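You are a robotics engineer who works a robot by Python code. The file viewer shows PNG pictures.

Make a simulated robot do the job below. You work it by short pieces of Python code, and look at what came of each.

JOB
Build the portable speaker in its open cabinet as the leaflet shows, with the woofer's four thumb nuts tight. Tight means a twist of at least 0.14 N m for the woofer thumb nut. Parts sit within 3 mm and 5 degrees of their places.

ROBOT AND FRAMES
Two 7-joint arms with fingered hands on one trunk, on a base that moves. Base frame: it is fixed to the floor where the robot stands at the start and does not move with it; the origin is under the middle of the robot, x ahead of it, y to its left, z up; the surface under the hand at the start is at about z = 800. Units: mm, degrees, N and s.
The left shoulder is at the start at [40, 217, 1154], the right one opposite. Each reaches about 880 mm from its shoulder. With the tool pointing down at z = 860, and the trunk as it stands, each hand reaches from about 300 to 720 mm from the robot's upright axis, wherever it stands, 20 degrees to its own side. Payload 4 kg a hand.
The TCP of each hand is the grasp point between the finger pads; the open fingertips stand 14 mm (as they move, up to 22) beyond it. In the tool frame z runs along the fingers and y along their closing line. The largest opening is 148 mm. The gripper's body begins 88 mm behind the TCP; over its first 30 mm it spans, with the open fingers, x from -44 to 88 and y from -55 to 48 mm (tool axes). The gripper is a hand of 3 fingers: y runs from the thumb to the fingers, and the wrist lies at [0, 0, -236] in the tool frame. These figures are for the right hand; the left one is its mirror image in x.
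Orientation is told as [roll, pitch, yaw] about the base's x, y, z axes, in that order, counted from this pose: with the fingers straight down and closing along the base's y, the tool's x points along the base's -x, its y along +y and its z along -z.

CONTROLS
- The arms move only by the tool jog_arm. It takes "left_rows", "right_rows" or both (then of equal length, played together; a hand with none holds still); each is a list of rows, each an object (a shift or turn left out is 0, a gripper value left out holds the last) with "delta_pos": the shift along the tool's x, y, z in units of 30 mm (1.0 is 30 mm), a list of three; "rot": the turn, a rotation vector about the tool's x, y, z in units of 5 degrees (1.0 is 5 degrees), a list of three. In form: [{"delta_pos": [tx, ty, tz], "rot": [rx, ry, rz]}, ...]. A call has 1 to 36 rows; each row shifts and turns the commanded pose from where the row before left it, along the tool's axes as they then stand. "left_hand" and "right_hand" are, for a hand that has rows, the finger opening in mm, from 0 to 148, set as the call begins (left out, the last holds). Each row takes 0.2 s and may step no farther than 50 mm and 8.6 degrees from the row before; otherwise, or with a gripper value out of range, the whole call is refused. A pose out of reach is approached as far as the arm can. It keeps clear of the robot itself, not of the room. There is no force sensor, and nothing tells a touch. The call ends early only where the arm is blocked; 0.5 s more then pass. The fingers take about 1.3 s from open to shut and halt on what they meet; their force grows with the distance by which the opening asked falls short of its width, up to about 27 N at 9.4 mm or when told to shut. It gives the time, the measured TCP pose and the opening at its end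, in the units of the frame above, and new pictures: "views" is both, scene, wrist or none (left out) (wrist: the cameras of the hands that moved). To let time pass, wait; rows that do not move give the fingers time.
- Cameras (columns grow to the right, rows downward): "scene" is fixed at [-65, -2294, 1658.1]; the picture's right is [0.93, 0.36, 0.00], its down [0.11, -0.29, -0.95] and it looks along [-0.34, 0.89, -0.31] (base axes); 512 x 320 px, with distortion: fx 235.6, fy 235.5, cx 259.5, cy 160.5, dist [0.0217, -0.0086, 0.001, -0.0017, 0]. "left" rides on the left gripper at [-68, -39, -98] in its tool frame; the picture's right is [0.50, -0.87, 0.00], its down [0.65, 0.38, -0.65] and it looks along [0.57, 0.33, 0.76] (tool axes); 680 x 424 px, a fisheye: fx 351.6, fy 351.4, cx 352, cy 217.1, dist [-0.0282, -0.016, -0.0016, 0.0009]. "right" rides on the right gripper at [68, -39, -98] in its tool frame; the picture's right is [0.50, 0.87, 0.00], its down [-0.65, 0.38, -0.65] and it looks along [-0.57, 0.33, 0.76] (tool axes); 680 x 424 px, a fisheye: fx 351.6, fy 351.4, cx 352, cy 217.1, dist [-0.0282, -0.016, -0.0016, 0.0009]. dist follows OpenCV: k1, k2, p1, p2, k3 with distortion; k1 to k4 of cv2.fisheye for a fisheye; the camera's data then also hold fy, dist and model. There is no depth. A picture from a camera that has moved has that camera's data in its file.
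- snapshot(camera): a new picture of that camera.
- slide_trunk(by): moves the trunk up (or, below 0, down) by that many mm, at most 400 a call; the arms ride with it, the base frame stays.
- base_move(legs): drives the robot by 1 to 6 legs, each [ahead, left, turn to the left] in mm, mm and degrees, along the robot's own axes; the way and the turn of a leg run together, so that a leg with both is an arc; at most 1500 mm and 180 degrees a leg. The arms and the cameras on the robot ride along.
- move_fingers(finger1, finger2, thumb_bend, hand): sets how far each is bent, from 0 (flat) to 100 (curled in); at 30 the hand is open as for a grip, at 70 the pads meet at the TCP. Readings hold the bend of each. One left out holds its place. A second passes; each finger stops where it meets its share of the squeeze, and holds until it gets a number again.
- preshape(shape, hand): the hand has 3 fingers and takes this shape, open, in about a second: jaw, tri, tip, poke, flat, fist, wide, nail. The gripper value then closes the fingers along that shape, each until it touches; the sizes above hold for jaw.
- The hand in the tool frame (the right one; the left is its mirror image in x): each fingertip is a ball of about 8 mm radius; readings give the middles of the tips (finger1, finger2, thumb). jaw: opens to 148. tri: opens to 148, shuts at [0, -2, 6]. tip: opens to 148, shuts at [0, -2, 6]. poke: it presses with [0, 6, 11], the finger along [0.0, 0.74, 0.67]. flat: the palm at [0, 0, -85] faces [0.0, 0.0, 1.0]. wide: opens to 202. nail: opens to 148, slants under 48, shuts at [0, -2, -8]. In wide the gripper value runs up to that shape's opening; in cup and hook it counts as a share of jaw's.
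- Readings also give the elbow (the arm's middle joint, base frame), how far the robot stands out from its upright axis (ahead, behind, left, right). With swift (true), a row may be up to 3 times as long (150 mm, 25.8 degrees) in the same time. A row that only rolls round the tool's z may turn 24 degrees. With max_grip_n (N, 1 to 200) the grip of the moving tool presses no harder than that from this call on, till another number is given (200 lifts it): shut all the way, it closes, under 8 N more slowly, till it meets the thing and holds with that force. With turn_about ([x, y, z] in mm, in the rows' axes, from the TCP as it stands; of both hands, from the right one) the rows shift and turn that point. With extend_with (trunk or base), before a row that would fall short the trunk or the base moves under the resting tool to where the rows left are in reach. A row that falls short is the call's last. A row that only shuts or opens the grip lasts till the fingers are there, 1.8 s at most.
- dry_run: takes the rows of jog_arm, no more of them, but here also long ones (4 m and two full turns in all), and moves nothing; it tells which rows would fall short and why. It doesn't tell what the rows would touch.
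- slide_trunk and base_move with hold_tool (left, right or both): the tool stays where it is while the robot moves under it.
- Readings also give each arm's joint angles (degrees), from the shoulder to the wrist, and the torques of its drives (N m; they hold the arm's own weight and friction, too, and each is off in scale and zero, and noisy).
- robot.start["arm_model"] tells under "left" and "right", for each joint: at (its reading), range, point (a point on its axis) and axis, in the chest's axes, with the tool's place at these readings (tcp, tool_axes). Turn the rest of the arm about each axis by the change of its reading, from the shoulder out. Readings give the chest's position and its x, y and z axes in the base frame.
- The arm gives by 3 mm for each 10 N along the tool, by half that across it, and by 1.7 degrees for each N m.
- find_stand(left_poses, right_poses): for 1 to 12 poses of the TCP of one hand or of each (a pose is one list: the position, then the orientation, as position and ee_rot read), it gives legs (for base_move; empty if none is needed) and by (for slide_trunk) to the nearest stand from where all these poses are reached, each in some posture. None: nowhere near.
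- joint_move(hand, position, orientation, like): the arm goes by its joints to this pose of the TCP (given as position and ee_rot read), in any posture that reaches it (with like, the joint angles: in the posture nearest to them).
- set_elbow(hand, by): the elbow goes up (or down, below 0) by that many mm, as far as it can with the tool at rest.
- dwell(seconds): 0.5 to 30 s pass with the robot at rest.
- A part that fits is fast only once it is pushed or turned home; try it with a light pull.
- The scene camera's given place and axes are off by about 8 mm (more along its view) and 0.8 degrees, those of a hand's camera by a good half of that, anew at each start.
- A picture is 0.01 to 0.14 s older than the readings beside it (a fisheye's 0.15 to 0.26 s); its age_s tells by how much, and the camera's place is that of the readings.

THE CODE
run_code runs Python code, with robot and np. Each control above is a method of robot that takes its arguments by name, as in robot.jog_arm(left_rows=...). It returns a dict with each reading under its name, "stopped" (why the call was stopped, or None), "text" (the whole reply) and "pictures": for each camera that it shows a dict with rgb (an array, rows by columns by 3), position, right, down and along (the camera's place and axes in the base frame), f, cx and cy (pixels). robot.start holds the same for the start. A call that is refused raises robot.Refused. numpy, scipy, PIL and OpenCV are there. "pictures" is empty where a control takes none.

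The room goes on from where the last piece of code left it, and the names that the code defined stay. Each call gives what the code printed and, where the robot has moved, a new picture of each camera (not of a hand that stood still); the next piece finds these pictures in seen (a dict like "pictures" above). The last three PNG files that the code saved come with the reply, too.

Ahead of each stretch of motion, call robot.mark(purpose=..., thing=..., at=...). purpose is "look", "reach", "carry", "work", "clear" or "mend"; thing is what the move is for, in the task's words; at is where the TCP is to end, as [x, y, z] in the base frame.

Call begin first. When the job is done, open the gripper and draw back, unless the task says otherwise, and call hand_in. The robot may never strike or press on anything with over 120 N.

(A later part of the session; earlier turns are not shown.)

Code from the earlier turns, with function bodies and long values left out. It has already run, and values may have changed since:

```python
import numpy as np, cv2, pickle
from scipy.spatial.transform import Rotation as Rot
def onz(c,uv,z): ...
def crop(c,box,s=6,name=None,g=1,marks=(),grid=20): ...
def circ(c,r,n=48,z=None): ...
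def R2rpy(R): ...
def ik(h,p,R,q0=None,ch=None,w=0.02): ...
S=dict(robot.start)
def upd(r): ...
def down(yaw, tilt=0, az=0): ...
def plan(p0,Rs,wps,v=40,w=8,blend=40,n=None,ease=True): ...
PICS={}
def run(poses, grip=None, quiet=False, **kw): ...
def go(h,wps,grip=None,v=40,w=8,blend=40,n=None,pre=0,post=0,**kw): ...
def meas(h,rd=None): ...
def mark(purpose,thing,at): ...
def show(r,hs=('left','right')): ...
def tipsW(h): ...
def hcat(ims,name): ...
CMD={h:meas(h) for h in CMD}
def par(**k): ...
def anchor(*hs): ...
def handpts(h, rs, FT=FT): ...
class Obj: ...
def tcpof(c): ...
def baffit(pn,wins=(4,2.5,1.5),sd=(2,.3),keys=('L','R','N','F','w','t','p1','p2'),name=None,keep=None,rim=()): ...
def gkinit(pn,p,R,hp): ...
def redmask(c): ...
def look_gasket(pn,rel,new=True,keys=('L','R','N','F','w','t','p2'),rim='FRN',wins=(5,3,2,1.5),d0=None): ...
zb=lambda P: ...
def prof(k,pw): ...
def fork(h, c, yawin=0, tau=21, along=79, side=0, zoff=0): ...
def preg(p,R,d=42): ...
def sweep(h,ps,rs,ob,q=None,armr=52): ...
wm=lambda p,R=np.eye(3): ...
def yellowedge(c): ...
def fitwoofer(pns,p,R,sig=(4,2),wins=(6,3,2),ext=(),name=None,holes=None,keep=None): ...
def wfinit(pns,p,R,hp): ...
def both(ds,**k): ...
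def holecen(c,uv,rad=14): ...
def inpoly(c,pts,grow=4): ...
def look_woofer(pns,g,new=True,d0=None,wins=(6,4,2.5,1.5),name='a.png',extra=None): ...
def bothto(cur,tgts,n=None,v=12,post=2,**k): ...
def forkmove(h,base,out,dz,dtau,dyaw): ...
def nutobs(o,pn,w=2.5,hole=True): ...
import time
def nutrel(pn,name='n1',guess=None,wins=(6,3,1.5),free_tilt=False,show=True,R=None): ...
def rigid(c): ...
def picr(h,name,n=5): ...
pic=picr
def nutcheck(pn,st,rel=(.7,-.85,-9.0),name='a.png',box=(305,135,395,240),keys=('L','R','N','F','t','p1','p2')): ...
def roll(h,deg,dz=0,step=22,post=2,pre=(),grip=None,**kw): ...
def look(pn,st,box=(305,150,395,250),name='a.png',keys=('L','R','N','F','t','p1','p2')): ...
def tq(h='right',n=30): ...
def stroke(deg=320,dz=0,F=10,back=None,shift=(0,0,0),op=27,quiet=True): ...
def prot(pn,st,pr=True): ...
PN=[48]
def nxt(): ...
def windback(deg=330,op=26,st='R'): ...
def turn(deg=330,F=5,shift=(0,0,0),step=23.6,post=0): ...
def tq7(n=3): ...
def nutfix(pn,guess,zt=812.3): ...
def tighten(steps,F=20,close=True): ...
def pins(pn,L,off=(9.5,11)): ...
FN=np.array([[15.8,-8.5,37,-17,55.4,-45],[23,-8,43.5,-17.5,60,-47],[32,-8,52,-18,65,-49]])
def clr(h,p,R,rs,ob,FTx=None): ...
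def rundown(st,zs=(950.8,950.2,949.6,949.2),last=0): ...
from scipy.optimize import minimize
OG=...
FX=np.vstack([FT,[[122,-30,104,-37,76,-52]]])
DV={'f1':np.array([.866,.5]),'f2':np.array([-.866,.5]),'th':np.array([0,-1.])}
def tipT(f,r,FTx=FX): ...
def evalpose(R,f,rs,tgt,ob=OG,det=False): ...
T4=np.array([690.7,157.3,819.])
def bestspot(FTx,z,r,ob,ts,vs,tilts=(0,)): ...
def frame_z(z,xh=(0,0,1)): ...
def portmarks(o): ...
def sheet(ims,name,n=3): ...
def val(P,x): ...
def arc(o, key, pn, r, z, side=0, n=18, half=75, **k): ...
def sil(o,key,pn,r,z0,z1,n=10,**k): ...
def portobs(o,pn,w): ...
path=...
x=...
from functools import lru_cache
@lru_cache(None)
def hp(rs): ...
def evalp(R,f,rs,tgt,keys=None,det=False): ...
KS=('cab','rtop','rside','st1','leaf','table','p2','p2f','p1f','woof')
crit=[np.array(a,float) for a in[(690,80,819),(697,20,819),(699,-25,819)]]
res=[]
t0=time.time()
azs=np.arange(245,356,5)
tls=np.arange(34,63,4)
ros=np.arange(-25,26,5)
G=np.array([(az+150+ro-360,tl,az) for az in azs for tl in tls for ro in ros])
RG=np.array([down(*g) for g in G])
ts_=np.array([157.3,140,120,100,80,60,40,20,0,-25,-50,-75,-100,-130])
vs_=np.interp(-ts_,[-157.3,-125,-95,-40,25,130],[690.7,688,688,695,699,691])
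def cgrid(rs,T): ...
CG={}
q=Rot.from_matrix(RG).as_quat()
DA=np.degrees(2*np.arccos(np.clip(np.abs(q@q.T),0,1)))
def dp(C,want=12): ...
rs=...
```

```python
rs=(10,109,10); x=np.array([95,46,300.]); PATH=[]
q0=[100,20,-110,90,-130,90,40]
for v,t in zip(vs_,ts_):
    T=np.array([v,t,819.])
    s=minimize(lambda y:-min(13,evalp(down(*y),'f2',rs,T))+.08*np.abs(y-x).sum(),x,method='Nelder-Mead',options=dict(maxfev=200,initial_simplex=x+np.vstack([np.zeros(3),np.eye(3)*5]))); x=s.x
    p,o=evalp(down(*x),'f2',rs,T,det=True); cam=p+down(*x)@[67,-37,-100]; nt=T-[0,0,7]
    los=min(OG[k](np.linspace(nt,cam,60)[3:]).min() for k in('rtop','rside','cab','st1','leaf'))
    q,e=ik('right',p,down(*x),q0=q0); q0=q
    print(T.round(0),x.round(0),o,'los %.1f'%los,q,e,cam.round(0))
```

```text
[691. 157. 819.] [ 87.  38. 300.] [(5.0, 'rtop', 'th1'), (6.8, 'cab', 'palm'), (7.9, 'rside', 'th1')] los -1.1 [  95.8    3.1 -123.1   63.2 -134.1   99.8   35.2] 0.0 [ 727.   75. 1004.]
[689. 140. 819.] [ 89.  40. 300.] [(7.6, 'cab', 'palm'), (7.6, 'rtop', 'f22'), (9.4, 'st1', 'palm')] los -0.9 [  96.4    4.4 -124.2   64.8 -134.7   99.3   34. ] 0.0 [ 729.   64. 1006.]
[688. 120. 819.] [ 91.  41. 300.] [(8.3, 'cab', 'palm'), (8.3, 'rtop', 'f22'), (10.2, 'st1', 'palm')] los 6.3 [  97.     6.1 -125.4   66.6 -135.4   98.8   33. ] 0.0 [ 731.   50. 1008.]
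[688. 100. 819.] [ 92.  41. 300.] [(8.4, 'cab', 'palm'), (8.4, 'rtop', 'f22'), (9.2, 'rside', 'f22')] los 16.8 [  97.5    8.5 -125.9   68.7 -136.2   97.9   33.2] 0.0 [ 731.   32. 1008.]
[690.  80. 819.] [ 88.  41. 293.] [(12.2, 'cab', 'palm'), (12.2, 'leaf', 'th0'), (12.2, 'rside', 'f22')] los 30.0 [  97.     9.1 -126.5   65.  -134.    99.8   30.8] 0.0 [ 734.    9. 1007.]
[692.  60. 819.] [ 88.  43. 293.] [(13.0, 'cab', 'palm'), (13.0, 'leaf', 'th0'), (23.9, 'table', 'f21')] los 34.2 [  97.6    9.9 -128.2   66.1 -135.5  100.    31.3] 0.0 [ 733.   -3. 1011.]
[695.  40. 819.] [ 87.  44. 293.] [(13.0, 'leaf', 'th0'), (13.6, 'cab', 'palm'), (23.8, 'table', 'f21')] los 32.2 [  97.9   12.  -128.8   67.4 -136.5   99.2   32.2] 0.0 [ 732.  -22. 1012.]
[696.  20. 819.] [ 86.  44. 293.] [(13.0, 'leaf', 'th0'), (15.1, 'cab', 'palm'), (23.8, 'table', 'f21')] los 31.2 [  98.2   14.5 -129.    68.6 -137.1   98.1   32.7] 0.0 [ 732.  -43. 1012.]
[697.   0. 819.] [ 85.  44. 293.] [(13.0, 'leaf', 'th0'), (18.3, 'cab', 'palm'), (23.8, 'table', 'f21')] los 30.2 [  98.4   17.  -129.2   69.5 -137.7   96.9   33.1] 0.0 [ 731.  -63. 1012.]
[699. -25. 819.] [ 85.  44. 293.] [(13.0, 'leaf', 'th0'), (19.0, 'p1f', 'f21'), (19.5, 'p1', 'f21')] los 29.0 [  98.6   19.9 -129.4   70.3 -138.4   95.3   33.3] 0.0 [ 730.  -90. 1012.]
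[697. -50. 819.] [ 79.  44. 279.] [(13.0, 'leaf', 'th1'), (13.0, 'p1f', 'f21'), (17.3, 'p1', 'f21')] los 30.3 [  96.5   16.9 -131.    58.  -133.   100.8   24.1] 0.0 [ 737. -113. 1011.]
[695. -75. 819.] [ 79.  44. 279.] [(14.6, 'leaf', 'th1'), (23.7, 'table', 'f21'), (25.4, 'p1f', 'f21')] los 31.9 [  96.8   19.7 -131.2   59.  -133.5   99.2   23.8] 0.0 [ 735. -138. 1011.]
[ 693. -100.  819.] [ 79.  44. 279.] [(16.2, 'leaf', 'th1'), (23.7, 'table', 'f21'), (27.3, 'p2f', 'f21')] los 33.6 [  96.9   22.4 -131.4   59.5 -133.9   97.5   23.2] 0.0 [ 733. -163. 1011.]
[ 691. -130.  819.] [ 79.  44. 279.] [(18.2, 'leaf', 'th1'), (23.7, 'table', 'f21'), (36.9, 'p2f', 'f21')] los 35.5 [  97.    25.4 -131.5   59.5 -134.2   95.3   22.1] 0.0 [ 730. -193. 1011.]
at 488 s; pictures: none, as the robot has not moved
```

```python
def handgen(fs):
    # fs: for f1,f2,th a tuple (r,z,dr,dz,kr,kz)
    P=[];Rr=[];Lb=[]
    for (r,z,dr,dz,kr,kz),nm in zip(fs,('f1','f2','th')):
        dv=DV[nm]; ch=[(r,z,8),(dr,dz,9.5),(kr,kz,10.5),(40,-92,11)]
        for j in range(3):
            for s in np.linspace(0,1,7):
                a=np.array(ch[j])*(1-s)+np.array(ch[j+1])*s; P.append([dv[0]*a[0],dv[1]*a[0],a[1]]); Rr.append(a[2]); Lb.append(nm+str(j))
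    for z in(-96,-110,-125,-140,-160,-200,-236):
        for a in np.radians(np.arange(0,360,15)): P.append([40*np.cos(a),40*np.sin(a),z]); Rr.append(8.5); Lb.append('palm')
    for x_ in(58,80):
        for y in(-47,-28):
            for z in(-96,-120): P.append([x_,y,z]); Rr.append(8); Lb.append('cam')
    return np.array(P),np.array(Rr),np.array(Lb)
def fj(r,T_=FX): return (r,)+tuple(float(np.interp(r,T_[:,0],T_[:,i])) for i in range(1,6))
def evalh(H,tip,R,T,keys=None,det=False):
    P,Rr,Lb=H; p=T-R@tip; X=p+P@R.T; own=Lb=='f20'; out=[]
    for k in keys or OG:
        d=np.where(own,99,OG[k](X)-Rr); j=d.argmin(); out.append((round(float(d[j]),1),k,str(Lb[j])))
    out.sort(); return (p,out[:3]) if det else out[0][0]
for nm,f1,th in(('nail16',fj(16,FN),fj(16,FN)),('nail23',fj(23,FN),fj(23,FN)),('j10',fj(10),fj(10)),('th45',fj(10),fj(45)),('th109',fj(10),fj(109)),('f1 109,th nail',fj(109),fj(16,FN))):
  for rp in(109,122):
    H=handgen((f1,fj(rp),th)); tip=tipT('f2',rp); b=None
    for x0 in([87,38,300],[100,48,308],[75,52,282]):
        x0=np.array(x0,float); s=minimize(lambda y:-evalh(H,tip,down(*y),T4,KS),x0,method='Nelder-Mead',options=dict(maxfev=150,initial_simplex=x0+np.vstack([np.zeros(3),np.eye(3)*6])))
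        if b is None or s.fun<b.fun: b=s
    print(nm,rp,b.x.round(0),evalh(H,tip,down(*b.x),T4,det=True)[1])
```

```text
nail16 109 [ 86.  38. 300.] [(7.3, 'cab', 'palm'), (7.3, 'rtop', 'f22'), (8.2, 'leaf', 'th0')]
nail16 122 [ 84.  45. 301.] [(3.3, 'cab', 'palm'), (3.3, 'rtop', 'f22'), (8.8, 'st1', 'palm')]
nail23 109 [ 92.  58. 292.] [(6.8, 'rtop', 'th0'), (7.0, 'cab', 'palm'), (7.8, 'st1', 'th0')]
nail23 122 [ 98.  55. 309.] [(3.2, 'cab', 'palm'), (3.3, 'rtop', 'f22'), (13.8, 'st1', 'f22')]
j10 109 [ 87.  36. 303.] [(7.3, 'rtop', 'f22'), (7.4, 'cab', 'palm'), (7.8, 'leaf', 'th0')]
j10 122 [ 84.  45. 301.] [(3.3, 'cab', 'palm'), (3.3, 'rtop', 'f22'), (8.9, 'st1', 'palm')]
th45 109 [ 88.  58. 290.] [(6.6, 'cab', 'palm'), (6.6, 'rtop', 'f10'), (9.9, 'rside', 'f10')]
th45 122 [ 76.  57. 285.] [(3.2, 'rtop', 'f22'), (3.4, 'cab', 'palm'), (14.1, 'st1', 'f22')]
th109 109 [104.  45. 312.] [(10.0, 'rtop', 'f22'), (10.2, 'cab', 'palm'), (10.4, 'rside', 'f10')]
th109 122 [ 95.  57. 305.] [(3.3, 'cab', 'palm'), (3.3, 'rtop', 'f22'), (14.7, 'st1', 'f22')]
f1 109,th nail 109 [ 88.  38. 303.] [(6.5, 'cab', 'f10'), (6.5, 'leaf', 'th0'), (6.5, 'rtop', 'th1')]
f1 109,th nail 122 [ 87.  45. 304.] [(3.2, 'cab', 'palm'), (3.2, 'rtop', 'f22'), (9.3, 'st1', 'palm')]
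at 488 s; pictures: none, as the robot has not moved
```

```python
mark('clear','woofer thumb nut',(455,275,1000))
r=run({'right':[CMD['right']]*2},{'right':28},quiet=True)
anchor('right'); p,R=CMD['right']; print(R2rpy(R))
RD=down(87,38,301); tip2=tipT('f2',109)
pH=np.array([680,157.3,975])-RD@tip2; print(pH)
r=go('right',[(p+[0,0,40],None)],v=25,quiet=True)
mark('reach','woofer thumb nut',T4-RD@tip2)
w=[(np.array([600,200,1040]),down(65,18,301)),(pH,RD)]
sweep('right',plan(*CMD['right'],w,v=40),(16,16,16),OG);
r=go('right',w,v=40,grip=16,max_grip_n=200)
r=upd(robot.move_fingers(finger2=15,hand='right')); show(r,('right',))
pn=nxt(); c=pic('right',pn); print(tipsW('right').round(1))
```

```text
[-0.4 -0.1 37.4]
[ 721.04858581   74.22378718 1033.4054348 ]
right ikerr 0 [(16.3, 'woof', 'f20'), (42.4, 'cab', 'f20'), (94.4, 'leaf', 'th0'), (105.0, 'st1', 'f20'), (110.8, 'rtop', 'f20')] q end [ 111.4    6.6 -117.8   69.3 -131.7  112.2   23.5]
right [ 718.1   74.4 1035.2] [-23.5  30.6  80.7] err [-3.   0.2  1.8] [0.1 0.1 0.2] w 15.6 bend [71.0, 71.0, 59.0] tips [[12.9, 8.0, -9.7], [-14.6, 8.5, -8.4], [0.2, -15.5, -8.0]] 
  q [112.7, 7.7, -117.6, 72.3, -131.5, 112.6, 24.7] tq [16.52, 1.29, 4.68, -2.61, -0.67, -0.28, 0.07]
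clock 493.8 chest [  84.2  229.5 1150.3]
right [ 718.8   73.7 1035.2] [-23.6  30.4  80.8] err [-2.3 -0.6  1.8] [ 0.3 -0.   0.4] w 12.0 bend [71.0, 36.0, 60.0] tips [[12.9, 8.0, -9.7], [-62.5, 34.7, 3.4], [0.2, -15.5, -8.0]] 
  q [112.6, 7.7, -117.6, 72.2, -131.5, 112.5, 24.8] tq [16.8, 0.47, 4.69, -2.63, -0.57, -0.23, -0.05]
clock 495.3 chest [  84.2  229.5 1150.3]
[[ 706.4   67.3 1046.6]
 [ 695.9  123.3  988.9]
 [ 730.7   78.5 1047. ]]
at 495 s; pictures: scene, right
```

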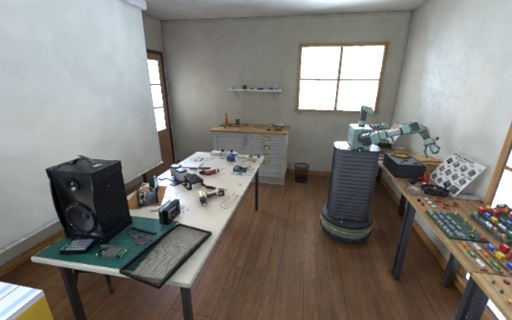

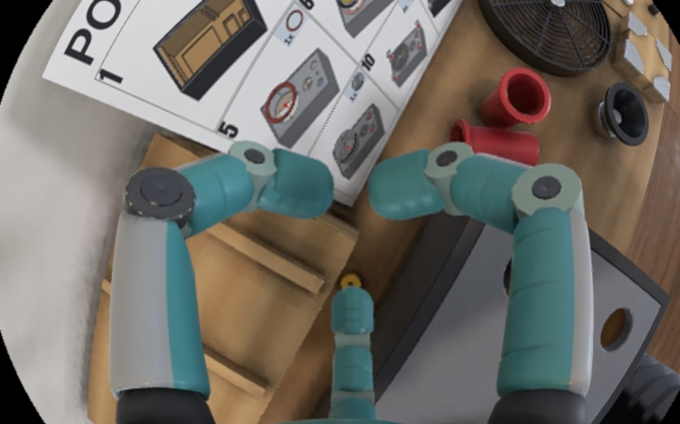

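```python
r=upd(robot.dwell(seconds=.5)); show(r,('right',))
pn=nxt(); c=pic('right',pn); print(tipsW('right').round(1))
crop(c,(270,180,470,424),4,name='a.png',g=.7,marks=[circ([690.7,157.3,812],9.5),np.linspace([706.5,103,901],[706.5,300,901],20),np.linspace([649.4,10,934.8],[649.7,300,934.8],20),np.linspace([706.5,103,901],[706.5,103,803],20)]);
```

```text
right [ 718.8   73.7 1035.2] [-23.6  30.4  80.8] err [-2.3 -0.6  1.8] [ 0.3 -0.   0.4] w 11.9 bend [71.0, 31.0, 58.0] tips [[12.9, 8.0, -9.7], [-71.0, 41.0, 1.5], [0.2, -15.5, -8.0]] 
  q [112.6, 7.7, -117.6, 72.2, -131.5, 112.5, 24.8] tq [16.43, 0.96, 4.74, -2.35, -0.57, -0.16, -0.02]
clock 495.8 chest [  84.2  229.5 1150.3]
[[ 706.4   67.3 1046.6]
 [ 690.6  131.1  983.9]
 [ 730.7   78.5 1047. ]]
at 496 s; pictures: scene, a.png
```

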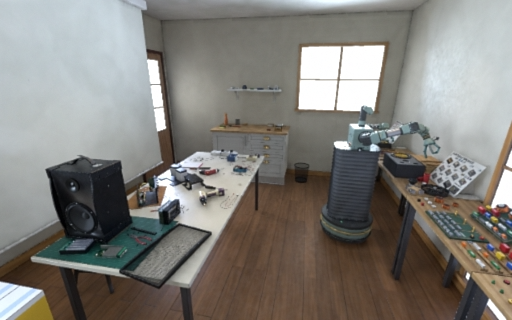

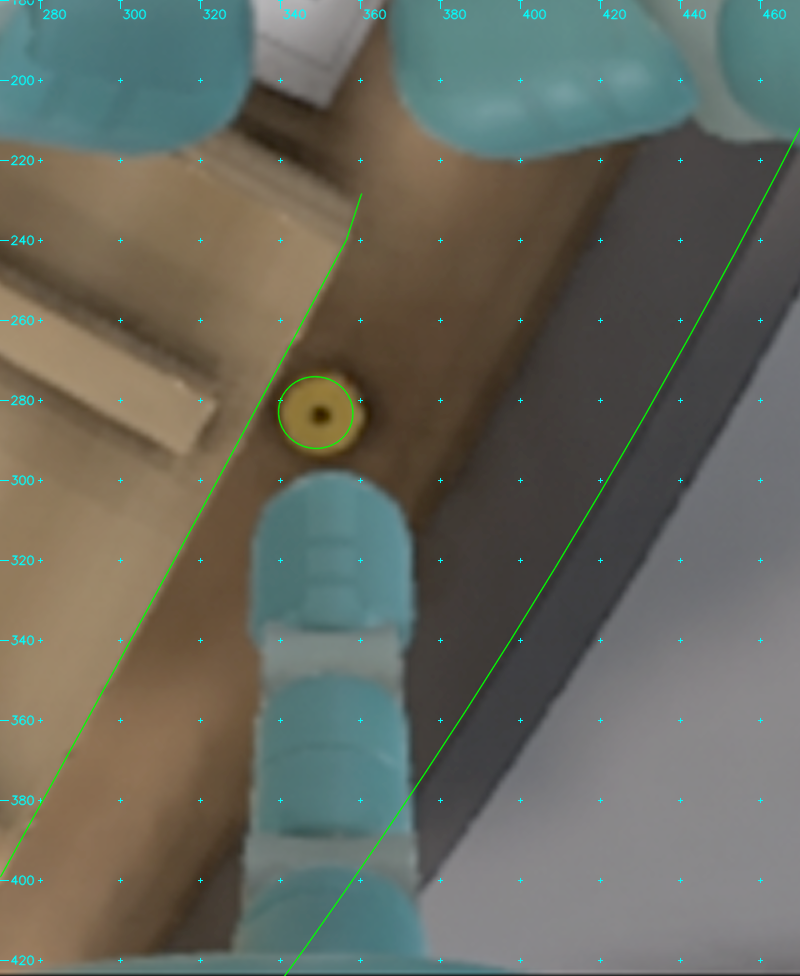

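```python
r=upd(robot.dwell(seconds=.5)); show(r,('right',))
```

```text
right [ 718.8   73.7 1035.2] [-23.6  30.4  80.8] err [-2.3 -0.6  1.8] [ 0.3 -0.   0.4] w 12.0 bend [71.0, 21.0, 99.0] tips [[12.9, 8.0, -9.7], [-80.9, 46.0, -0.2], [0.2, -15.5, -8.0]] 
  q [112.6, 7.7, -117.6, 72.2, -131.5, 112.5, 24.8] tq [16.32, 0.69, 5.03, -2.4, -0.53, -0.2, -0.01]
clock 496.3 chest [  84.2  229.5 1150.3]
at 496 s; pictures: scene
```

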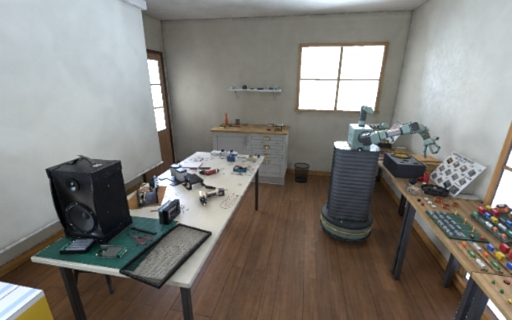

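```python
p,R=CMD['right']
r=go('right',[(p+[3,0,-70],None)],v=18,post=2)
pn=nxt(); c=pic('right',pn); print(tipsW('right').round(1))
gapmk=lambda:[circ([690.7,157.3,812],9.5),np.linspace([706.5,103,901],[706.5,300,901],20),np.linspace([649.4,10,934.8],[649.7,300,934.8],20),np.linspace([706.5,103,901],[706.5,103,803],20)]
p,R=c['tcp']; tp=p+R@np.array(c['tips'][1]); print(tp)
crop(c,(270,180,470,424),4,name='a.png',g=.7,marks=gapmk()+[tp]);
```

```text
right [722.8  74.8 963.2] [-23.6  30.6  80.6] err [-1.3  0.6 -0.2] [ 0.1 -0.   0.2] w 12.0 bend [71.0, 15.0, 57.0] tips [[12.9, 8.0, -9.7], [-86.0, 49.1, -3.5], [0.2, -15.5, -8.0]] 
  q [105.2, 7.1, -118.5, 72.0, -134.7, 108.3, 31.2] tq [16.42, 0.38, 4.97, -1.49, -0.56, -0.22, 0.01]
clock 498.0 chest [  84.3  229.4 1150.3]
[[710.4  68.5 974.7]
 [687.7 147.2 905.3]
 [734.7  79.6 975. ]]
[687.7372945  146.74284869 904.85971692]
at 498 s; pictures: scene, right, a.png
```

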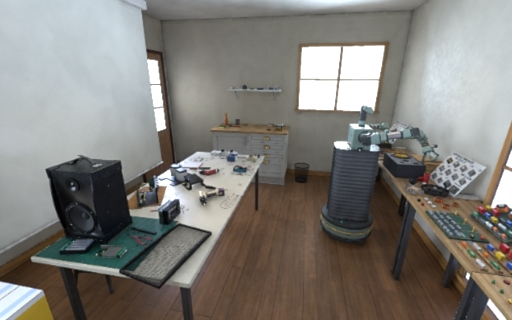

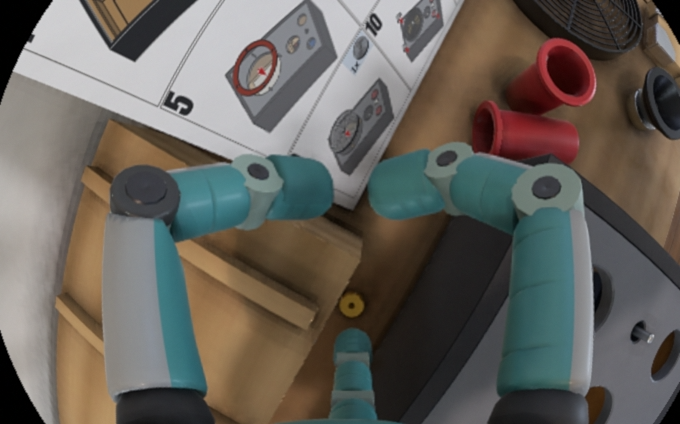

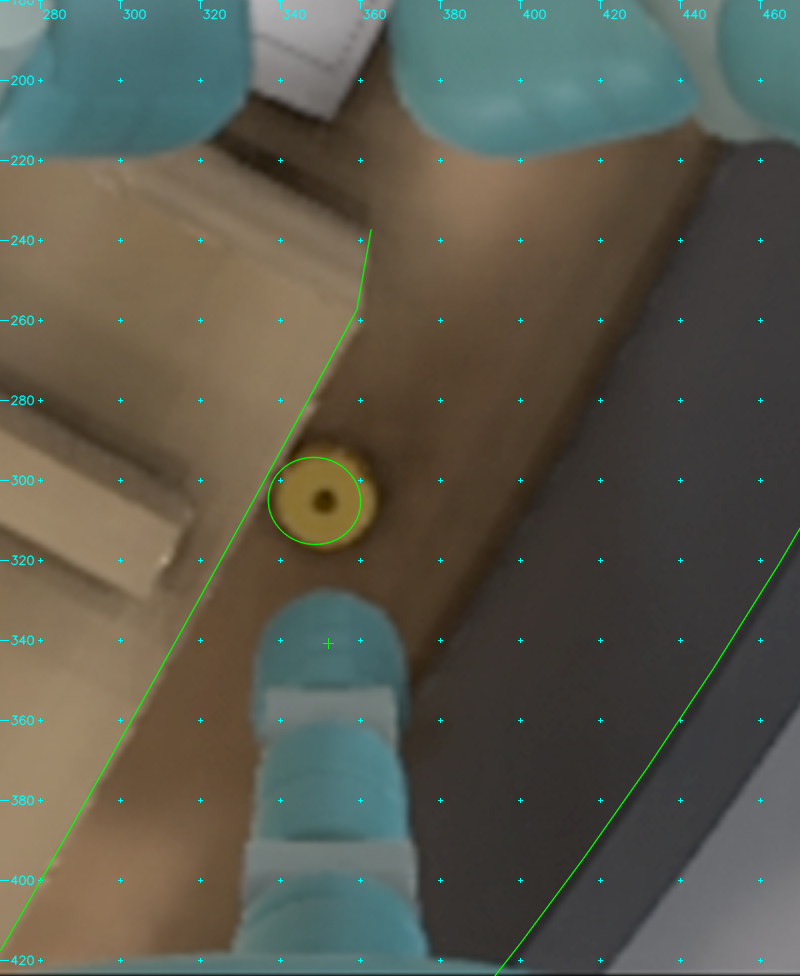

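```python
k1,k2='r%d'%(PN[0]-2),'r%d'%(PN[0]-1)
for k in(k1,k2): baffit(k,sd=(2,.2),keys=('R','N','F','t','p1','p2'))
o=Obj('n4',[689.5,157.3,812],np.eye(3),sig=(4,.01)); par(n4_z=(812,.5))
for w_ in(4,2.5,1.5):
    for k in(k1,k2): nutobs(o,k,w_)
    o.fit()
N4=o.pose()[0]; print(N4)
c=PICS[k2]; print(onz(c,[(360,261),(320,330),(282,398)],901).round(1), onz(c,[(316,309),(307,329)],913).round(1), onz(c,(351.5,210),803))
print(pins(k2,{'f1':[(447,158),(545,187)],'th':[(258,172),(145,185)]}))
p,R=tcpof(c); print('tip',p+R@np.array(c['tips'][1]),'d',c['d'])
thn=(15.5,-8,37,-21,59,-46)
for nm,f2 in(('99',(99,-3.5,88,-20,70.5,-46)),('109',fj(109))):
    H=handgen((fj(16,FN),f2,thn)); tip=np.r_[DV['f2']*f2[0],f2[1]]; 
    for x0 in([87,38,300],[100,45,308],[80,30,295]):
        x0=np.array(x0,float); s=minimize(lambda y:-evalh(H,tip,down(*y),N4+[0,0,4.5],KS),x0,method='Nelder-Mead',options=dict(maxfev=150,initial_simplex=x0+np.vstack([np.zeros(3),np.eye(3)*6])))
        print(nm,s.x.round(0),evalh(H,tip,down(*s.x),N4+[0,0,4.5],det=True)[1])
```

```text
r108 [ 1.27 -0.68 -0.97 -0.18  0.2   0.08]; 
rms 0.35 bad: []

r109 [ 0.13 -0.54  1.04  0.01 -0.06 -0.03]; 
rms 0.32 bad: []
[689.12981553 156.47128429 812.00639102]
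[[705.3 104.2 901. ]
 [706.4 151.2 901. ]
 [706.3 207.9 901. ]] [[714.3 136.2 913. ]
 [713.5 149.2 913. ]] [725.24193278  87.08376525 803.        ]
[('f1', np.float64(37.1), np.float64(-17.7)), ('f1', np.float64(55.4), np.float64(-45.3)), ('th', np.float64(34.2), np.float64(-22.0)), ('th', np.float64(58.0), np.float64(-45.0))]
tip [687.96297839 146.23239229 905.88040759] d [ 0.13425584 -0.54033077  1.03876067  0.01284129 -0.05599859 -0.02760755]
99 [ 85.  28. 305.] [(4.8, 'cab', 'palm'), (4.8, 'leaf', 'th0'), (5.8, 'rtop', 'th1')]
99 [ 98.  54. 301.] [(-5.0, 'cab', 'palm'), (-5.0, 'rtop', 'th0'), (-4.9, 'st1', 'th0')]
99 [ 82.  29. 296.] [(5.6, 'rtop', 'f22'), (5.9, 'cab', 'palm'), (6.6, 'leaf', 'th1')]
109 [ 87.  36. 301.] [(7.2, 'cab', 'palm'), (7.2, 'leaf', 'th0'), (7.3, 'rtop', 'f22')]
109 [100.  56. 302.] [(0.5, 'cab', 'palm'), (0.6, 'rtop', 'th0'), (0.6, 'st1', 'th0')]
109 [ 82.  34. 295.] [(6.0, 'rtop', 'f22'), (6.1, 'cab', 'palm'), (8.3, 'st1', 'palm')]
at 498 s; pictures: none, as the robot has not moved
```

```python
r=upd(robot.move_fingers(finger2=4,hand='right')); show(r,('right',))
p,R=CMD['right']; RD=down(87,36,301)
tp=np.array(S['right_fingertips'][1]); print(tp,np.hypot(*tp[:2]),tipsW('right')[1])
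```

```text
right [722.6  74.7 963. ] [-23.5  30.5  80.5] err [-1.5  0.5 -0.4] [0.2 0.1 0. ] w 12.0 bend [71.0, 4.0, 57.0] tips [[12.9, 8.0, -9.7], [-95.3, 54.8, -12.2], [0.2, -15.5, -8.0]] 
  q [105.2, 7.1, -118.5, 72.0, -134.7, 108.3, 31.2] tq [16.71, 1.16, 5.37, -1.63, -0.52, -0.12, -0.05]
clock 498.9 chest [  84.3  229.4 1150.3]
[-95.3  54.8 -12.2] 109.93238831208934 [680.87937066 159.48897674 905.44376994]
at 499 s; pictures: scene
```

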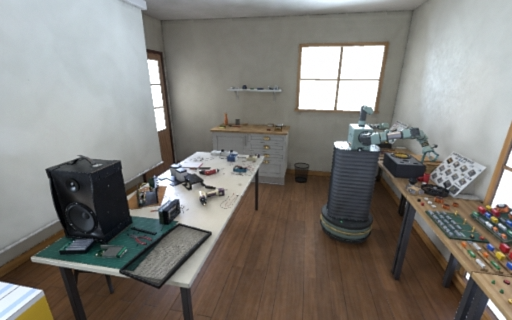

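```python
tip2=np.array([-95.2,54.9,-12.2]); H=handgen((fj(16,FN),(110,-12.3,95.5,-25.3,72,-48),thn))
err=meas('right')[0]-CMD['right'][0]
w=[(np.array([685,157,865])-RD@tip2,RD),(np.array([689.3,156.5,832])-RD@tip2,RD)]
ps=plan(*CMD['right'],w,v=14)
print([evalh(H,tip2,R_,p_+R_@tip2,det=True)[1][0] for p_,R_ in ps])
r=go('right',w,v=14,post=2)
pn=nxt(); c=pic('right',pn)
def tipcheck(pn,nut=None,box=(290,250,420,400),fit=True,name='a.png'):
    c=PICS[pn]; p,R=tcpof(c); tp=p+R@np.array(c['tips'][1]); print('tip',tp.round(1),'tool',c['tips'][1])
    mk=[tp,np.linspace([706,103,901],[706,300,901],20),np.linspace([649.4,10,803],[649.7,300,803],20),circ([tp[0],tp[1],812],9.5)]
    return crop(c,box,6,name=name,g=.6,marks=mk)
tipcheck(pn);
```

```text
[(20.5, 'rtop', 'f21'), (15.1, 'rtop', 'f21'), (11.6, 'rtop', 'f21'), (9.5, 'rtop', 'f21'), (7.3, 'rtop', 'f21'), (5.4, 'rtop', 'f21'), (4.2, 'rtop', 'f21'), (3.8, 'rtop', 'f22')]
right [731.5  70.1 885.6] [-22.   29.   81.3] err [-0.5 -0.3 -1. ] [0.2 0.1 0.1] w 12.0 bend [71.0, 4.0, 57.0] tips [[12.9, 8.0, -9.7], [-95.3, 54.8, -12.2], [0.2, -15.5, -8.0]] 
  q [96.5, 7.0, -118.4, 67.5, -136.7, 102.0, 34.5] tq [16.49, -0.39, 4.86, -1.5, -0.54, -0.23, -0.02]
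clock 501.0 chest [  84.4  229.4 1150.3]
tip [688.9 156.5 830.9] tool [-95.3, 54.8, -12.2]
at 501 s; pictures: scene, right, a.png
```

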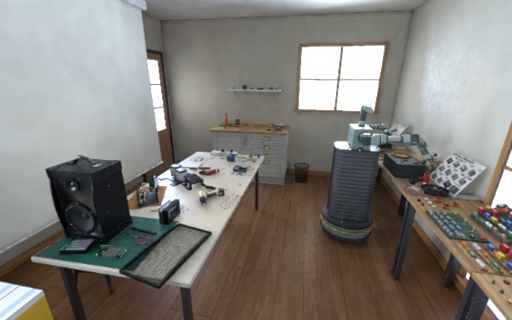

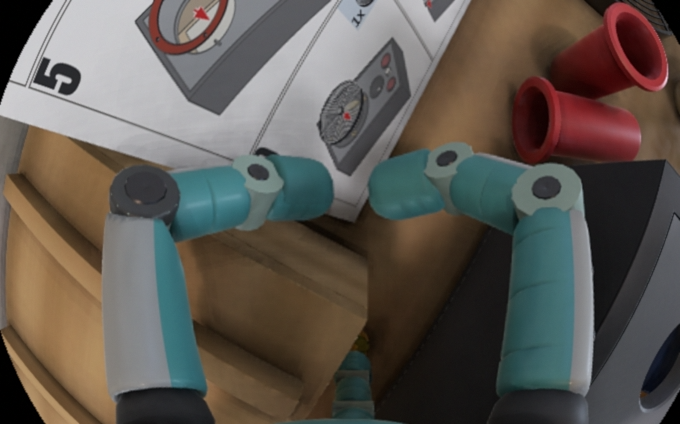

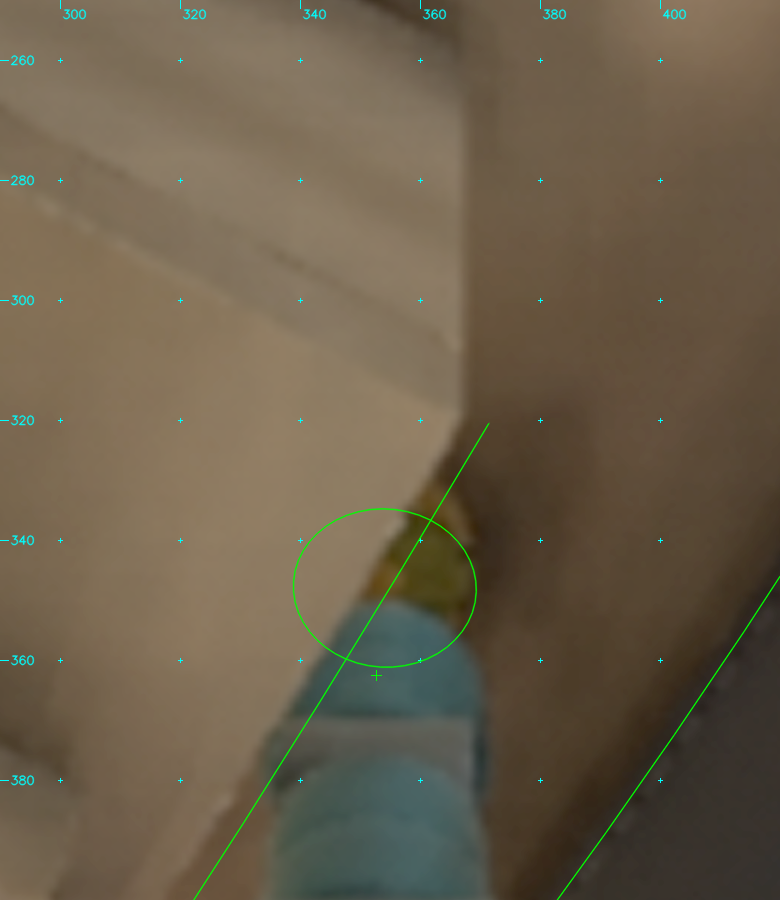

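```python
mark('work','woofer thumb nut',np.array([691,-130,815.5])-down(79,44,279)@tip2)
p,R=CMD['right']
r=run({'right':[(p+[0,0,-z],R) for z in(6,11,14,16,16,16)]})
pn=nxt(); c=pic('right',pn); a=tipcheck(pn,box=(310,290,410,400),name=None)
p,R=CMD['right']
r=go('right',[(p+[-1.5,-30,0],None)],v=8,post=2)
pn=nxt(); c=pic('right',pn); b=tipcheck(pn,box=(310,290,410,400),name=None); hcat([a,b],'a.png')
```

```text
right [731.   71.1 872. ] [-21.8  28.5  81.5] err [-1.1  0.7  1.4] [0.7 0.2 0.2] w 12.0 bend [71.0, 3.0, 57.0] tips [[12.9, 8.0, -9.7], [-94.6, 54.1, -10.1], [0.2, -15.5, -8.0]] 
  q [95.0, 7.1, -118.2, 67.0, -137.1, 100.8, 35.3] tq [14.69, -0.16, 4.29, -0.85, -0.29, -0.18, 0.02]
clock 502.9 chest [  83.9  229.4 1150.3]
tip [689.1 155.9 818. ] tool [-94.6, 54.1, -10.1]
right [729.1  41.8 872.3] [-21.4  28.4  81.6] err [-1.5  1.4  1.7] [0.8 0.5 0.1] w 12.0 bend [71.0, 7.0, 57.0] tips [[12.9, 8.0, -9.7], [-96.7, 47.0, -9.9], [0.2, -15.5, -8.0]] 
  q [95.6, 11.3, -118.6, 70.5, -137.5, 99.5, 35.4] tq [15.01, -0.15, 4.28, -1.83, -0.65, -0.22, 0.05]
clock 505.2 chest [  82.2  229.4 1150.2]
tip [694.1 127.7 817.7] tool [-96.7, 47.0, -9.9]
at 506 s; pictures: scene, right, a.png
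```

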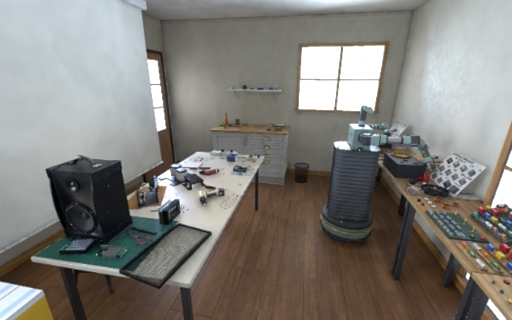

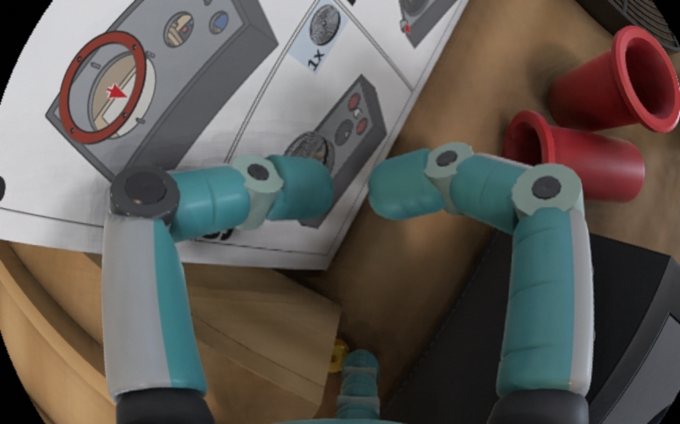

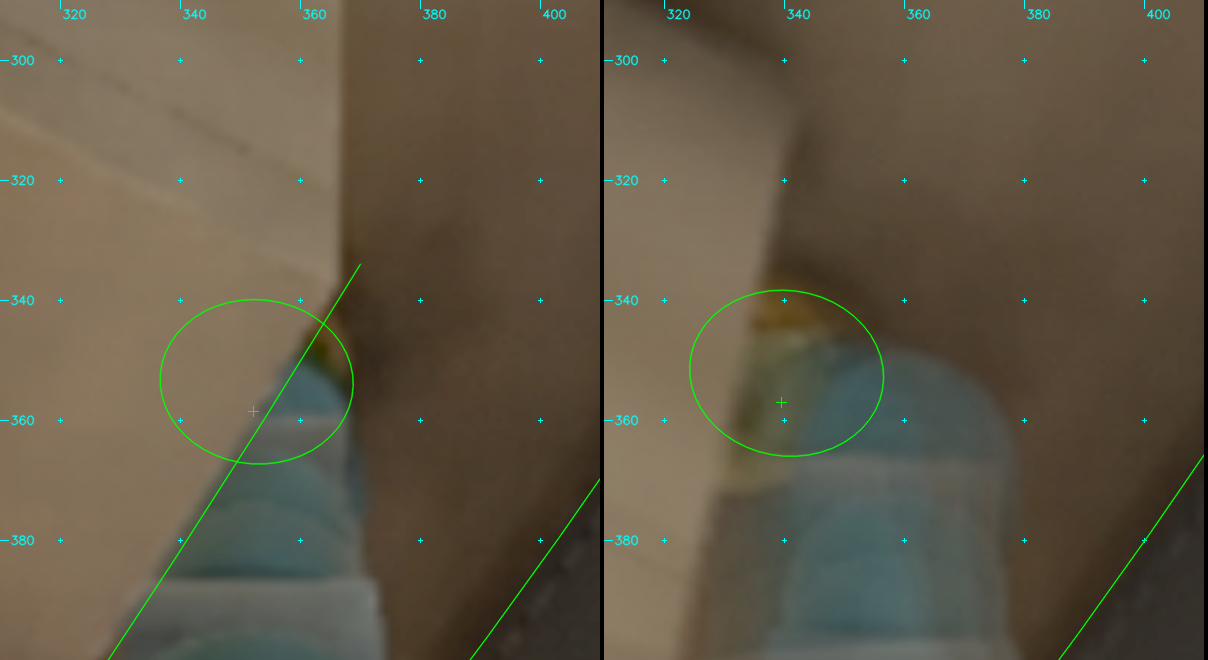

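```python
r=upd(robot.dwell(seconds=.5)); show(r,('right',))
pn=nxt(); c=pic('right',pn); tipcheck(pn,box=(290,280,420,420));
```

```text
right [729.4  40.2 871.2] [-22.   29.1  81.3] err [-1.1 -0.1  0.6] [0.1 0.1 0.1] w 12.0 bend [71.0, 3.0, 57.0] tips [[12.9, 8.0, -9.7], [-96.1, 56.1, -12.5], [0.2, -15.5, -8.0]] 
  q [95.6, 11.0, -119.1, 70.5, -138.0, 99.7, 36.0] tq [17.58, -0.5, 4.95, -2.05, -0.53, -0.16, -0.05]
clock 506.2 chest [  82.8  229.5 1150.2]
tip [685.7 127.1 815.7] tool [-96.1, 56.1, -12.5]
at 506 s; pictures: scene, a.png
```

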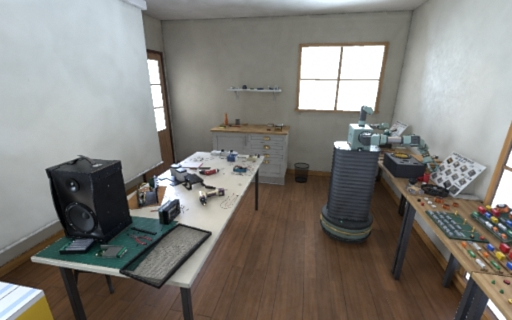

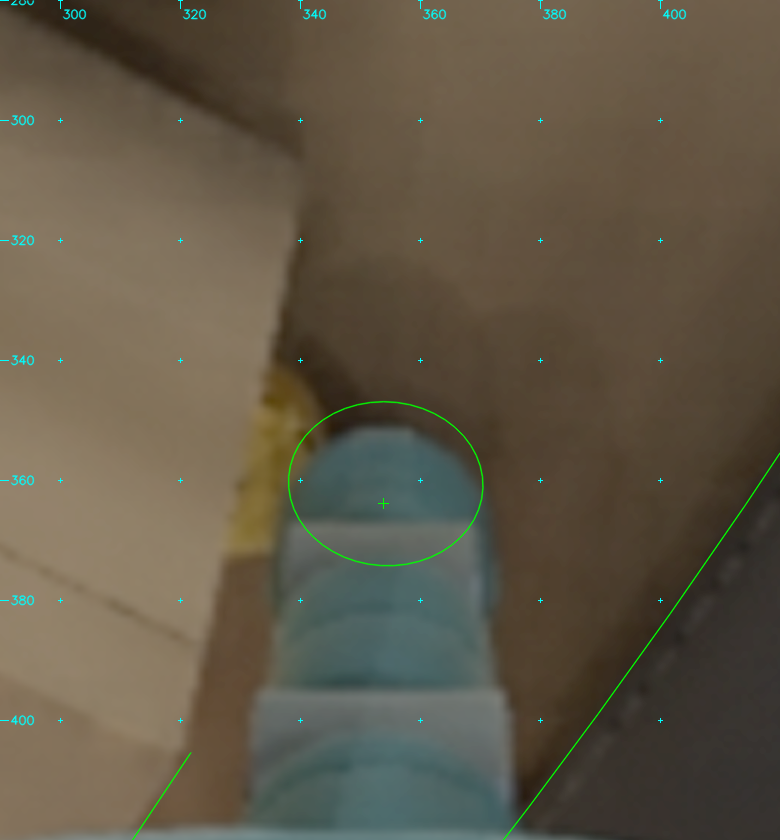

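```python
pn='r%d'%(PN[0]-1); c=PICS[pn]
def nutmk(n): return [circ([n[0],n[1],812],9.5),circ([n[0],n[1],803.3],9.5)]
print(onz(c,(340,307),803).round(1),onz(c,(321,406),901).round(1))
ims=[crop(c,(305,325,365,390),10,g=.55,grid=10,marks=nutmk(n)) for n in([698,133],[700,134.5])]
hcat(ims,'a.png')
print(onz(c,(330,358),812))
for T in([699,134,817.5],[694,130,817.5]):
  for x0 in([87,36,301],[70,40,280],[55,45,262],[45,50,245],[60,30,270]):
    x0=np.array(x0,float); s=minimize(lambda y:-evalh(H,tip2,down(y[0],y[1],x0[2]),np.array(T),KS),x0[:2],method='Nelder-Mead',options=dict(maxfev=150,initial_simplex=x0[:2]+np.vstack([np.zeros(2),np.eye(2)*8])))
    R_=down(*s.x,x0[2]); lat=R_@[.5,.866,0]
    print(T,s.x.round(0),x0[2],evalh(H,tip2,R_,np.array(T),det=True)[1],'lat az %.0f z %.2f'%(np.degrees(np.arctan2(lat[1],lat[0])),lat[2]))
```

```text
[707.7 103.5 803. ] [706.1 103.4 901. ]
[698.93004267 132.33899501 812.        ]
[699, 134, 817.5] [85. 47.] 301.0 [(2.8, 'cab', 'palm'), (2.8, 'rtop', 'f22'), (9.7, 'rside', 'f21')] lat az -153 z -0.08
[699, 134, 817.5] [68. 57.] 280.0 [(1.1, 'cab', 'palm'), (1.1, 'rtop', 'f22'), (10.9, 'st1', 'f22')] lat az -171 z -0.02
[699, 134, 817.5] [50. 63.] 262.0 [(-5.9, 'cab', 'f11'), (-5.8, 'rtop', 'f22'), (9.8, 'st1', 'f22')] lat az 171 z -0.03
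[699, 134, 817.5] [54. 59.] 245.0 [(-12.7, 'rtop', 'f22'), (-8.2, 'st1', 'f22'), (11.3, 'rside', 'f21')] lat az 165 z 0.28
[699, 134, 817.5] [62. 33.] 270.0 [(-5.1, 'rtop', 'f22'), (-4.9, 'cab', 'f11'), (-2.8, 'rside', 'f22')] lat az -179 z 0.01
[694, 130, 817.5] [90. 48.] 301.0 [(4.6, 'cab', 'palm'), (4.6, 'rtop', 'f22'), (9.6, 'rside', 'f21')] lat az -150 z -0.02
[694, 130, 817.5] [71. 52.] 280.0 [(2.7, 'rtop', 'f22'), (2.8, 'cab', 'palm'), (7.8, 'st1', 'palm')] lat az -170 z 0.01
[694, 130, 817.5] [54. 58.] 262.0 [(-4.3, 'rtop', 'f22'), (-4.1, 'cab', 'f11'), (4.5, 'st1', 'f22')] lat az 173 z 0.03
[694, 130, 817.5] [42. 54.] 245.0 [(-11.2, 'cab', 'f11'), (-11.2, 'rtop', 'f22'), (-7.0, 'st1', 'f22')] lat az 159 z 0.10
[694, 130, 817.5] [63. 12.] 270.0 [(-0.3, 'rside', 'f21'), (0.1, 'cab', 'f12'), (1.1, 'leaf', 'th1')] lat az -177 z 0.01
at 506 s; pictures: a.png
```

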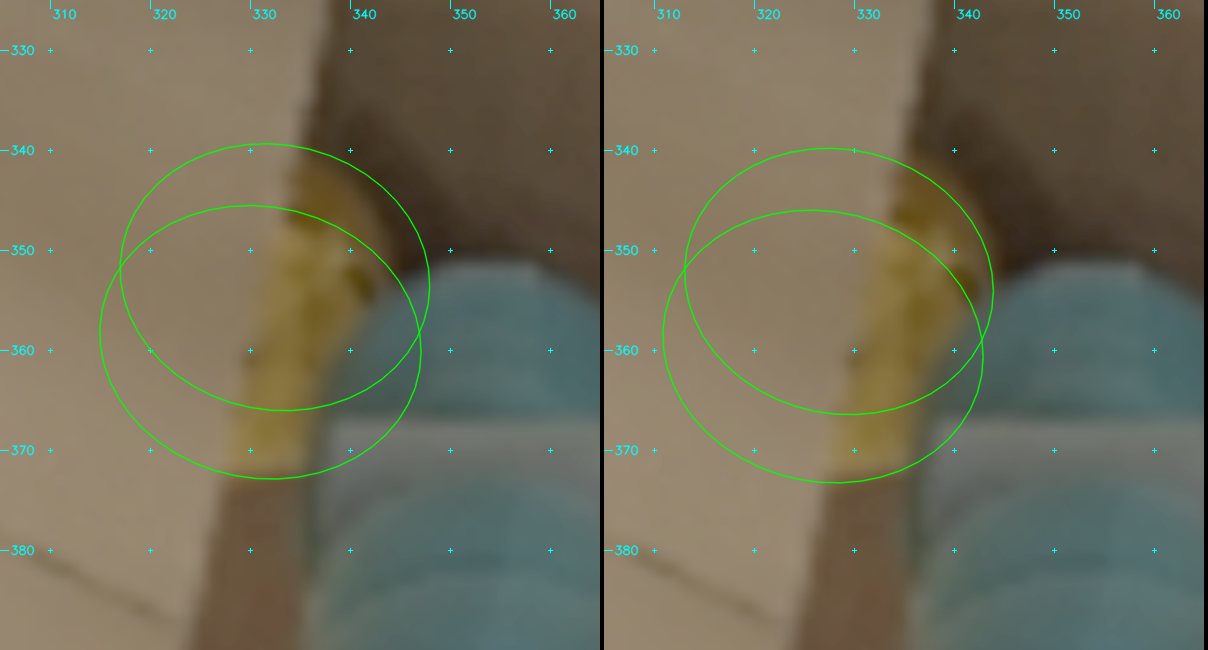

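```python
def bestatt(T,az,x0=None,keys=KS):
    best=None
    for tl in(34,45,55):
        x0=np.array([az+150-360,tl],float); s=minimize(lambda y:-evalh(H,tip2,down(y[0],y[1],az),np.array(T,float),keys)+.03*abs(y[0]-x0[0]),x0,method='Nelder-Mead',options=dict(maxfev=90,initial_simplex=x0+np.vstack([np.zeros(2),np.eye(2)*6])))
        if best is None or s.fun<best.fun: best=s
    R_=down(*best.x,az); lat=R_@[.5,.866,0]
    return best.x.round(0).tolist(),evalh(H,tip2,R_,np.array(T,float),det=True)[1][:2],round(float(np.degrees(np.arctan2(lat[1],lat[0]))%360+90)),round(float(lat[2]),2)
for T in([700,134,817.5],[693,146,817.5],[686,157,817.5],[682,163,817.5],[682,140,817.5],[682,120,817.5],[682,100,817.5],[684,80,817.5],[688,50,817.5]):
    for az in(275,290,305):
        print(T[:2],az,bestatt(T,az))
```

```text
[700, 134] 275 ([62.0, 64.0], [(0.3, 'cab', 'palm'), (0.3, 'rtop', 'f22')], 274, -0.04)
[700, 134] 290 ([81.0, 60.0], [(2.1, 'cab', 'palm'), (2.1, 'rtop', 'f22')], 291, 0.02)
[700, 134] 305 ([95.0, 54.0], [(2.8, 'cab', 'palm'), (2.8, 'rtop', 'f22')], 305, 0.0)
[693, 146] 275 ([66.0, 56.0], [(2.4, 'cab', 'palm'), (2.5, 'rtop', 'f22')], 276, 0.02)
[693, 146] 290 ([83.0, 54.0], [(4.3, 'cab', 'palm'), (4.3, 'rtop', 'f22')], 292, 0.04)
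[693, 146] 305 ([95.0, 48.0], [(5.2, 'cab', 'palm'), (5.2, 'rtop', 'th0')], 305, -0.0)
[686, 157] 275 ([71.0, 51.0], [(4.7, 'cab', 'palm'), (4.8, 'rtop', 'f22')], 279, 0.08)
[686, 157] 290 ([83.0, 42.0], [(6.1, 'cab', 'palm'), (6.1, 'rtop', 'f22')], 292, 0.04)
[686, 157] 305 ([90.0, 35.0], [(6.0, 'leaf', 'th0'), (6.0, 'rtop', 'th1')], 301, -0.05)
[682, 163] 275 ([73.0, 49.0], [(5.7, 'cab', 'f11'), (5.7, 'rtop', 'th0')], 281, 0.11)
[682, 163] 290 ([83.0, 33.0], [(6.4, 'cab', 'palm'), (6.4, 'rtop', 'f22')], 292, 0.03)
[682, 163] 305 ([88.0, 31.0], [(4.8, 'cab', 'palm'), (4.8, 'leaf', 'th0')], 299, -0.06)
[682, 140] 275 ([73.0, 49.0], [(5.9, 'cab', 'palm'), (5.9, 'rtop', 'f22')], 281, 0.11)
[682, 140] 290 ([90.0, 49.0], [(8.1, 'cab', 'palm'), (8.1, 'rtop', 'f22')], 296, 0.13)
[682, 140] 305 ([96.0, 40.0], [(7.0, 'cab', 'palm'), (7.0, 'leaf', 'th0')], 306, 0.02)
[682, 120] 275 ([73.0, 49.0], [(5.5, 'cab', 'f11'), (5.5, 'st1', 'palm')], 280, 0.11)
[682, 120] 290 ([87.0, 44.0], [(7.7, 'cab', 'palm'), (7.7, 'rtop', 'f22')], 295, 0.09)
[682, 120] 305 ([99.0, 43.0], [(7.4, 'cab', 'palm'), (7.4, 'leaf', 'th0')], 308, 0.05)
[682, 100] 275 ([75.0, 32.0], [(9.7, 'cab', 'palm'), (9.7, 'leaf', 'th1')], 284, 0.09)
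[682, 100] 290 ([85.0, 36.0], [(8.4, 'cab', 'palm'), (8.4, 'leaf', 'th1')], 294, 0.05)
[682, 100] 305 ([99.0, 43.0], [(7.4, 'cab', 'palm'), (7.4, 'leaf', 'th0')], 308, 0.04)
[684, 80] 275 ([76.0, 42.0], [(13.2, 'cab', 'palm'), (13.2, 'leaf', 'th1')], 283, 0.13)
[684, 80] 290 ([88.0, 45.0], [(10.9, 'cab', 'palm'), (10.9, 'leaf', 'th1')], 296, 0.1)
[684, 80] 305 ([100.0, 45.0], [(7.7, 'cab', 'palm'), (7.7, 'leaf', 'th0')], 308, 0.06)
[688, 50] 275 ([77.0, 55.0], [(16.2, 'cab', 'palm'), (16.2, 'leaf', 'th1')], 282, 0.17)
[688, 50] 290 ([89.0, 50.0], [(12.1, 'cab', 'palm'), (12.1, 'leaf', 'th1')], 296, 0.12)
[688, 50] 305 ([98.0, 46.0], [(8.0, 'cab', 'palm'), (8.0, 'leaf', 'th0')], 307, 0.04)
at 506 s; pictures: none, as the robot has not moved
```

```python
def tippath(wps,**k):
    # wps: (tip position, R); interpolate the tip, not the TCP
    p,R=CMD['right']; ps=plan(p+R@tip2,R,wps,**k); return [(a-Q@tip2,Q) for a,Q in ps]
def minclr(ps): return min(evalh(H,tip2,Q,a+Q@tip2,det=True)[1][0] for a,Q in ps)
mark('mend','woofer thumb nut',np.array([700,134,817.5])-down(94,52,304)@tip2)
p,R=CMD['right']; t0_=p+R@tip2; print(t0_)
RA=down(94,52,304)
ps=tippath([(np.array([t0_[0],t0_[1],826]),R),(np.array([700.3,134.3,826]),RA)],v=7,w=4,blend=5); print(len(ps),[evalh(H,tip2,Q,a+Q@tip2,det=True)[1][0] for a,Q in ps])
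print(bestatt([700,134,826],304))
```

```text
[687.8 126.5 816. ]
8 [(5.2, 'rside', 'f21'), (5.1, 'rside', 'f21'), (5.0, 'rside', 'f21'), (3.3, 'rtop', 'f22'), (2.0, 'rtop', 'f22'), (0.8, 'rtop', 'f22'), (-0.1, 'rtop', 'f22'), (-0.4, 'rtop', 'f22')]
([94.0, 58.0], [(3.6, 'cab', 'palm'), (3.6, 'rtop', 'f22')], 304, 0.0)
at 506 s; pictures: none, as the robot has not moved
```

```python
RA=down(94,56.5,304)
ps=tippath([(np.array([t0_[0]+1,t0_[1],826]),down(88,41,301)),(np.array([700.3,134.3,826]),RA)],v=7,w=4,blend=5); print(len(ps),[evalh(H,tip2,Q,a+Q@tip2,det=True)[1][0] for a,Q in ps])
r=run({'right':ps+[ps[-1]]*2})
pn=nxt(); c=pic('right',pn); tipcheck(pn,box=(290,290,420,424));
```

```text
8 [(5.5, 'rside', 'f21'), (6.3, 'rside', 'f21'), (6.3, 'rtop', 'f22'), (5.1, 'rtop', 'f22'), (4.0, 'rtop', 'f22'), (3.1, 'rtop', 'f22'), (2.6, 'rtop', 'f22'), (2.3, 'rtop', 'f22')]
right [738.6  76.2 910.3] [-37.2  46.   77.8] err [-1.2  0.6 -0.6] [ 0.2 -0.1  0.2] w 12.0 bend [71.0, 3.0, 57.0] tips [[12.9, 8.0, -9.7], [-96.1, 56.1, -12.5], [0.2, -15.5, -8.0]] 
  q [99.1, -2.2, -131.4, 69.6, -146.4, 108.2, 37.5] tq [16.14, 0.21, 3.66, -2.33, -0.62, 0.07, -0.07]
clock 508.5 chest [  82.8  229.9 1150.2]
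tip [698.4 135.2 824.4] tool [-96.1, 56.1, -12.5]
at 508 s; pictures: scene, right, a.png
```

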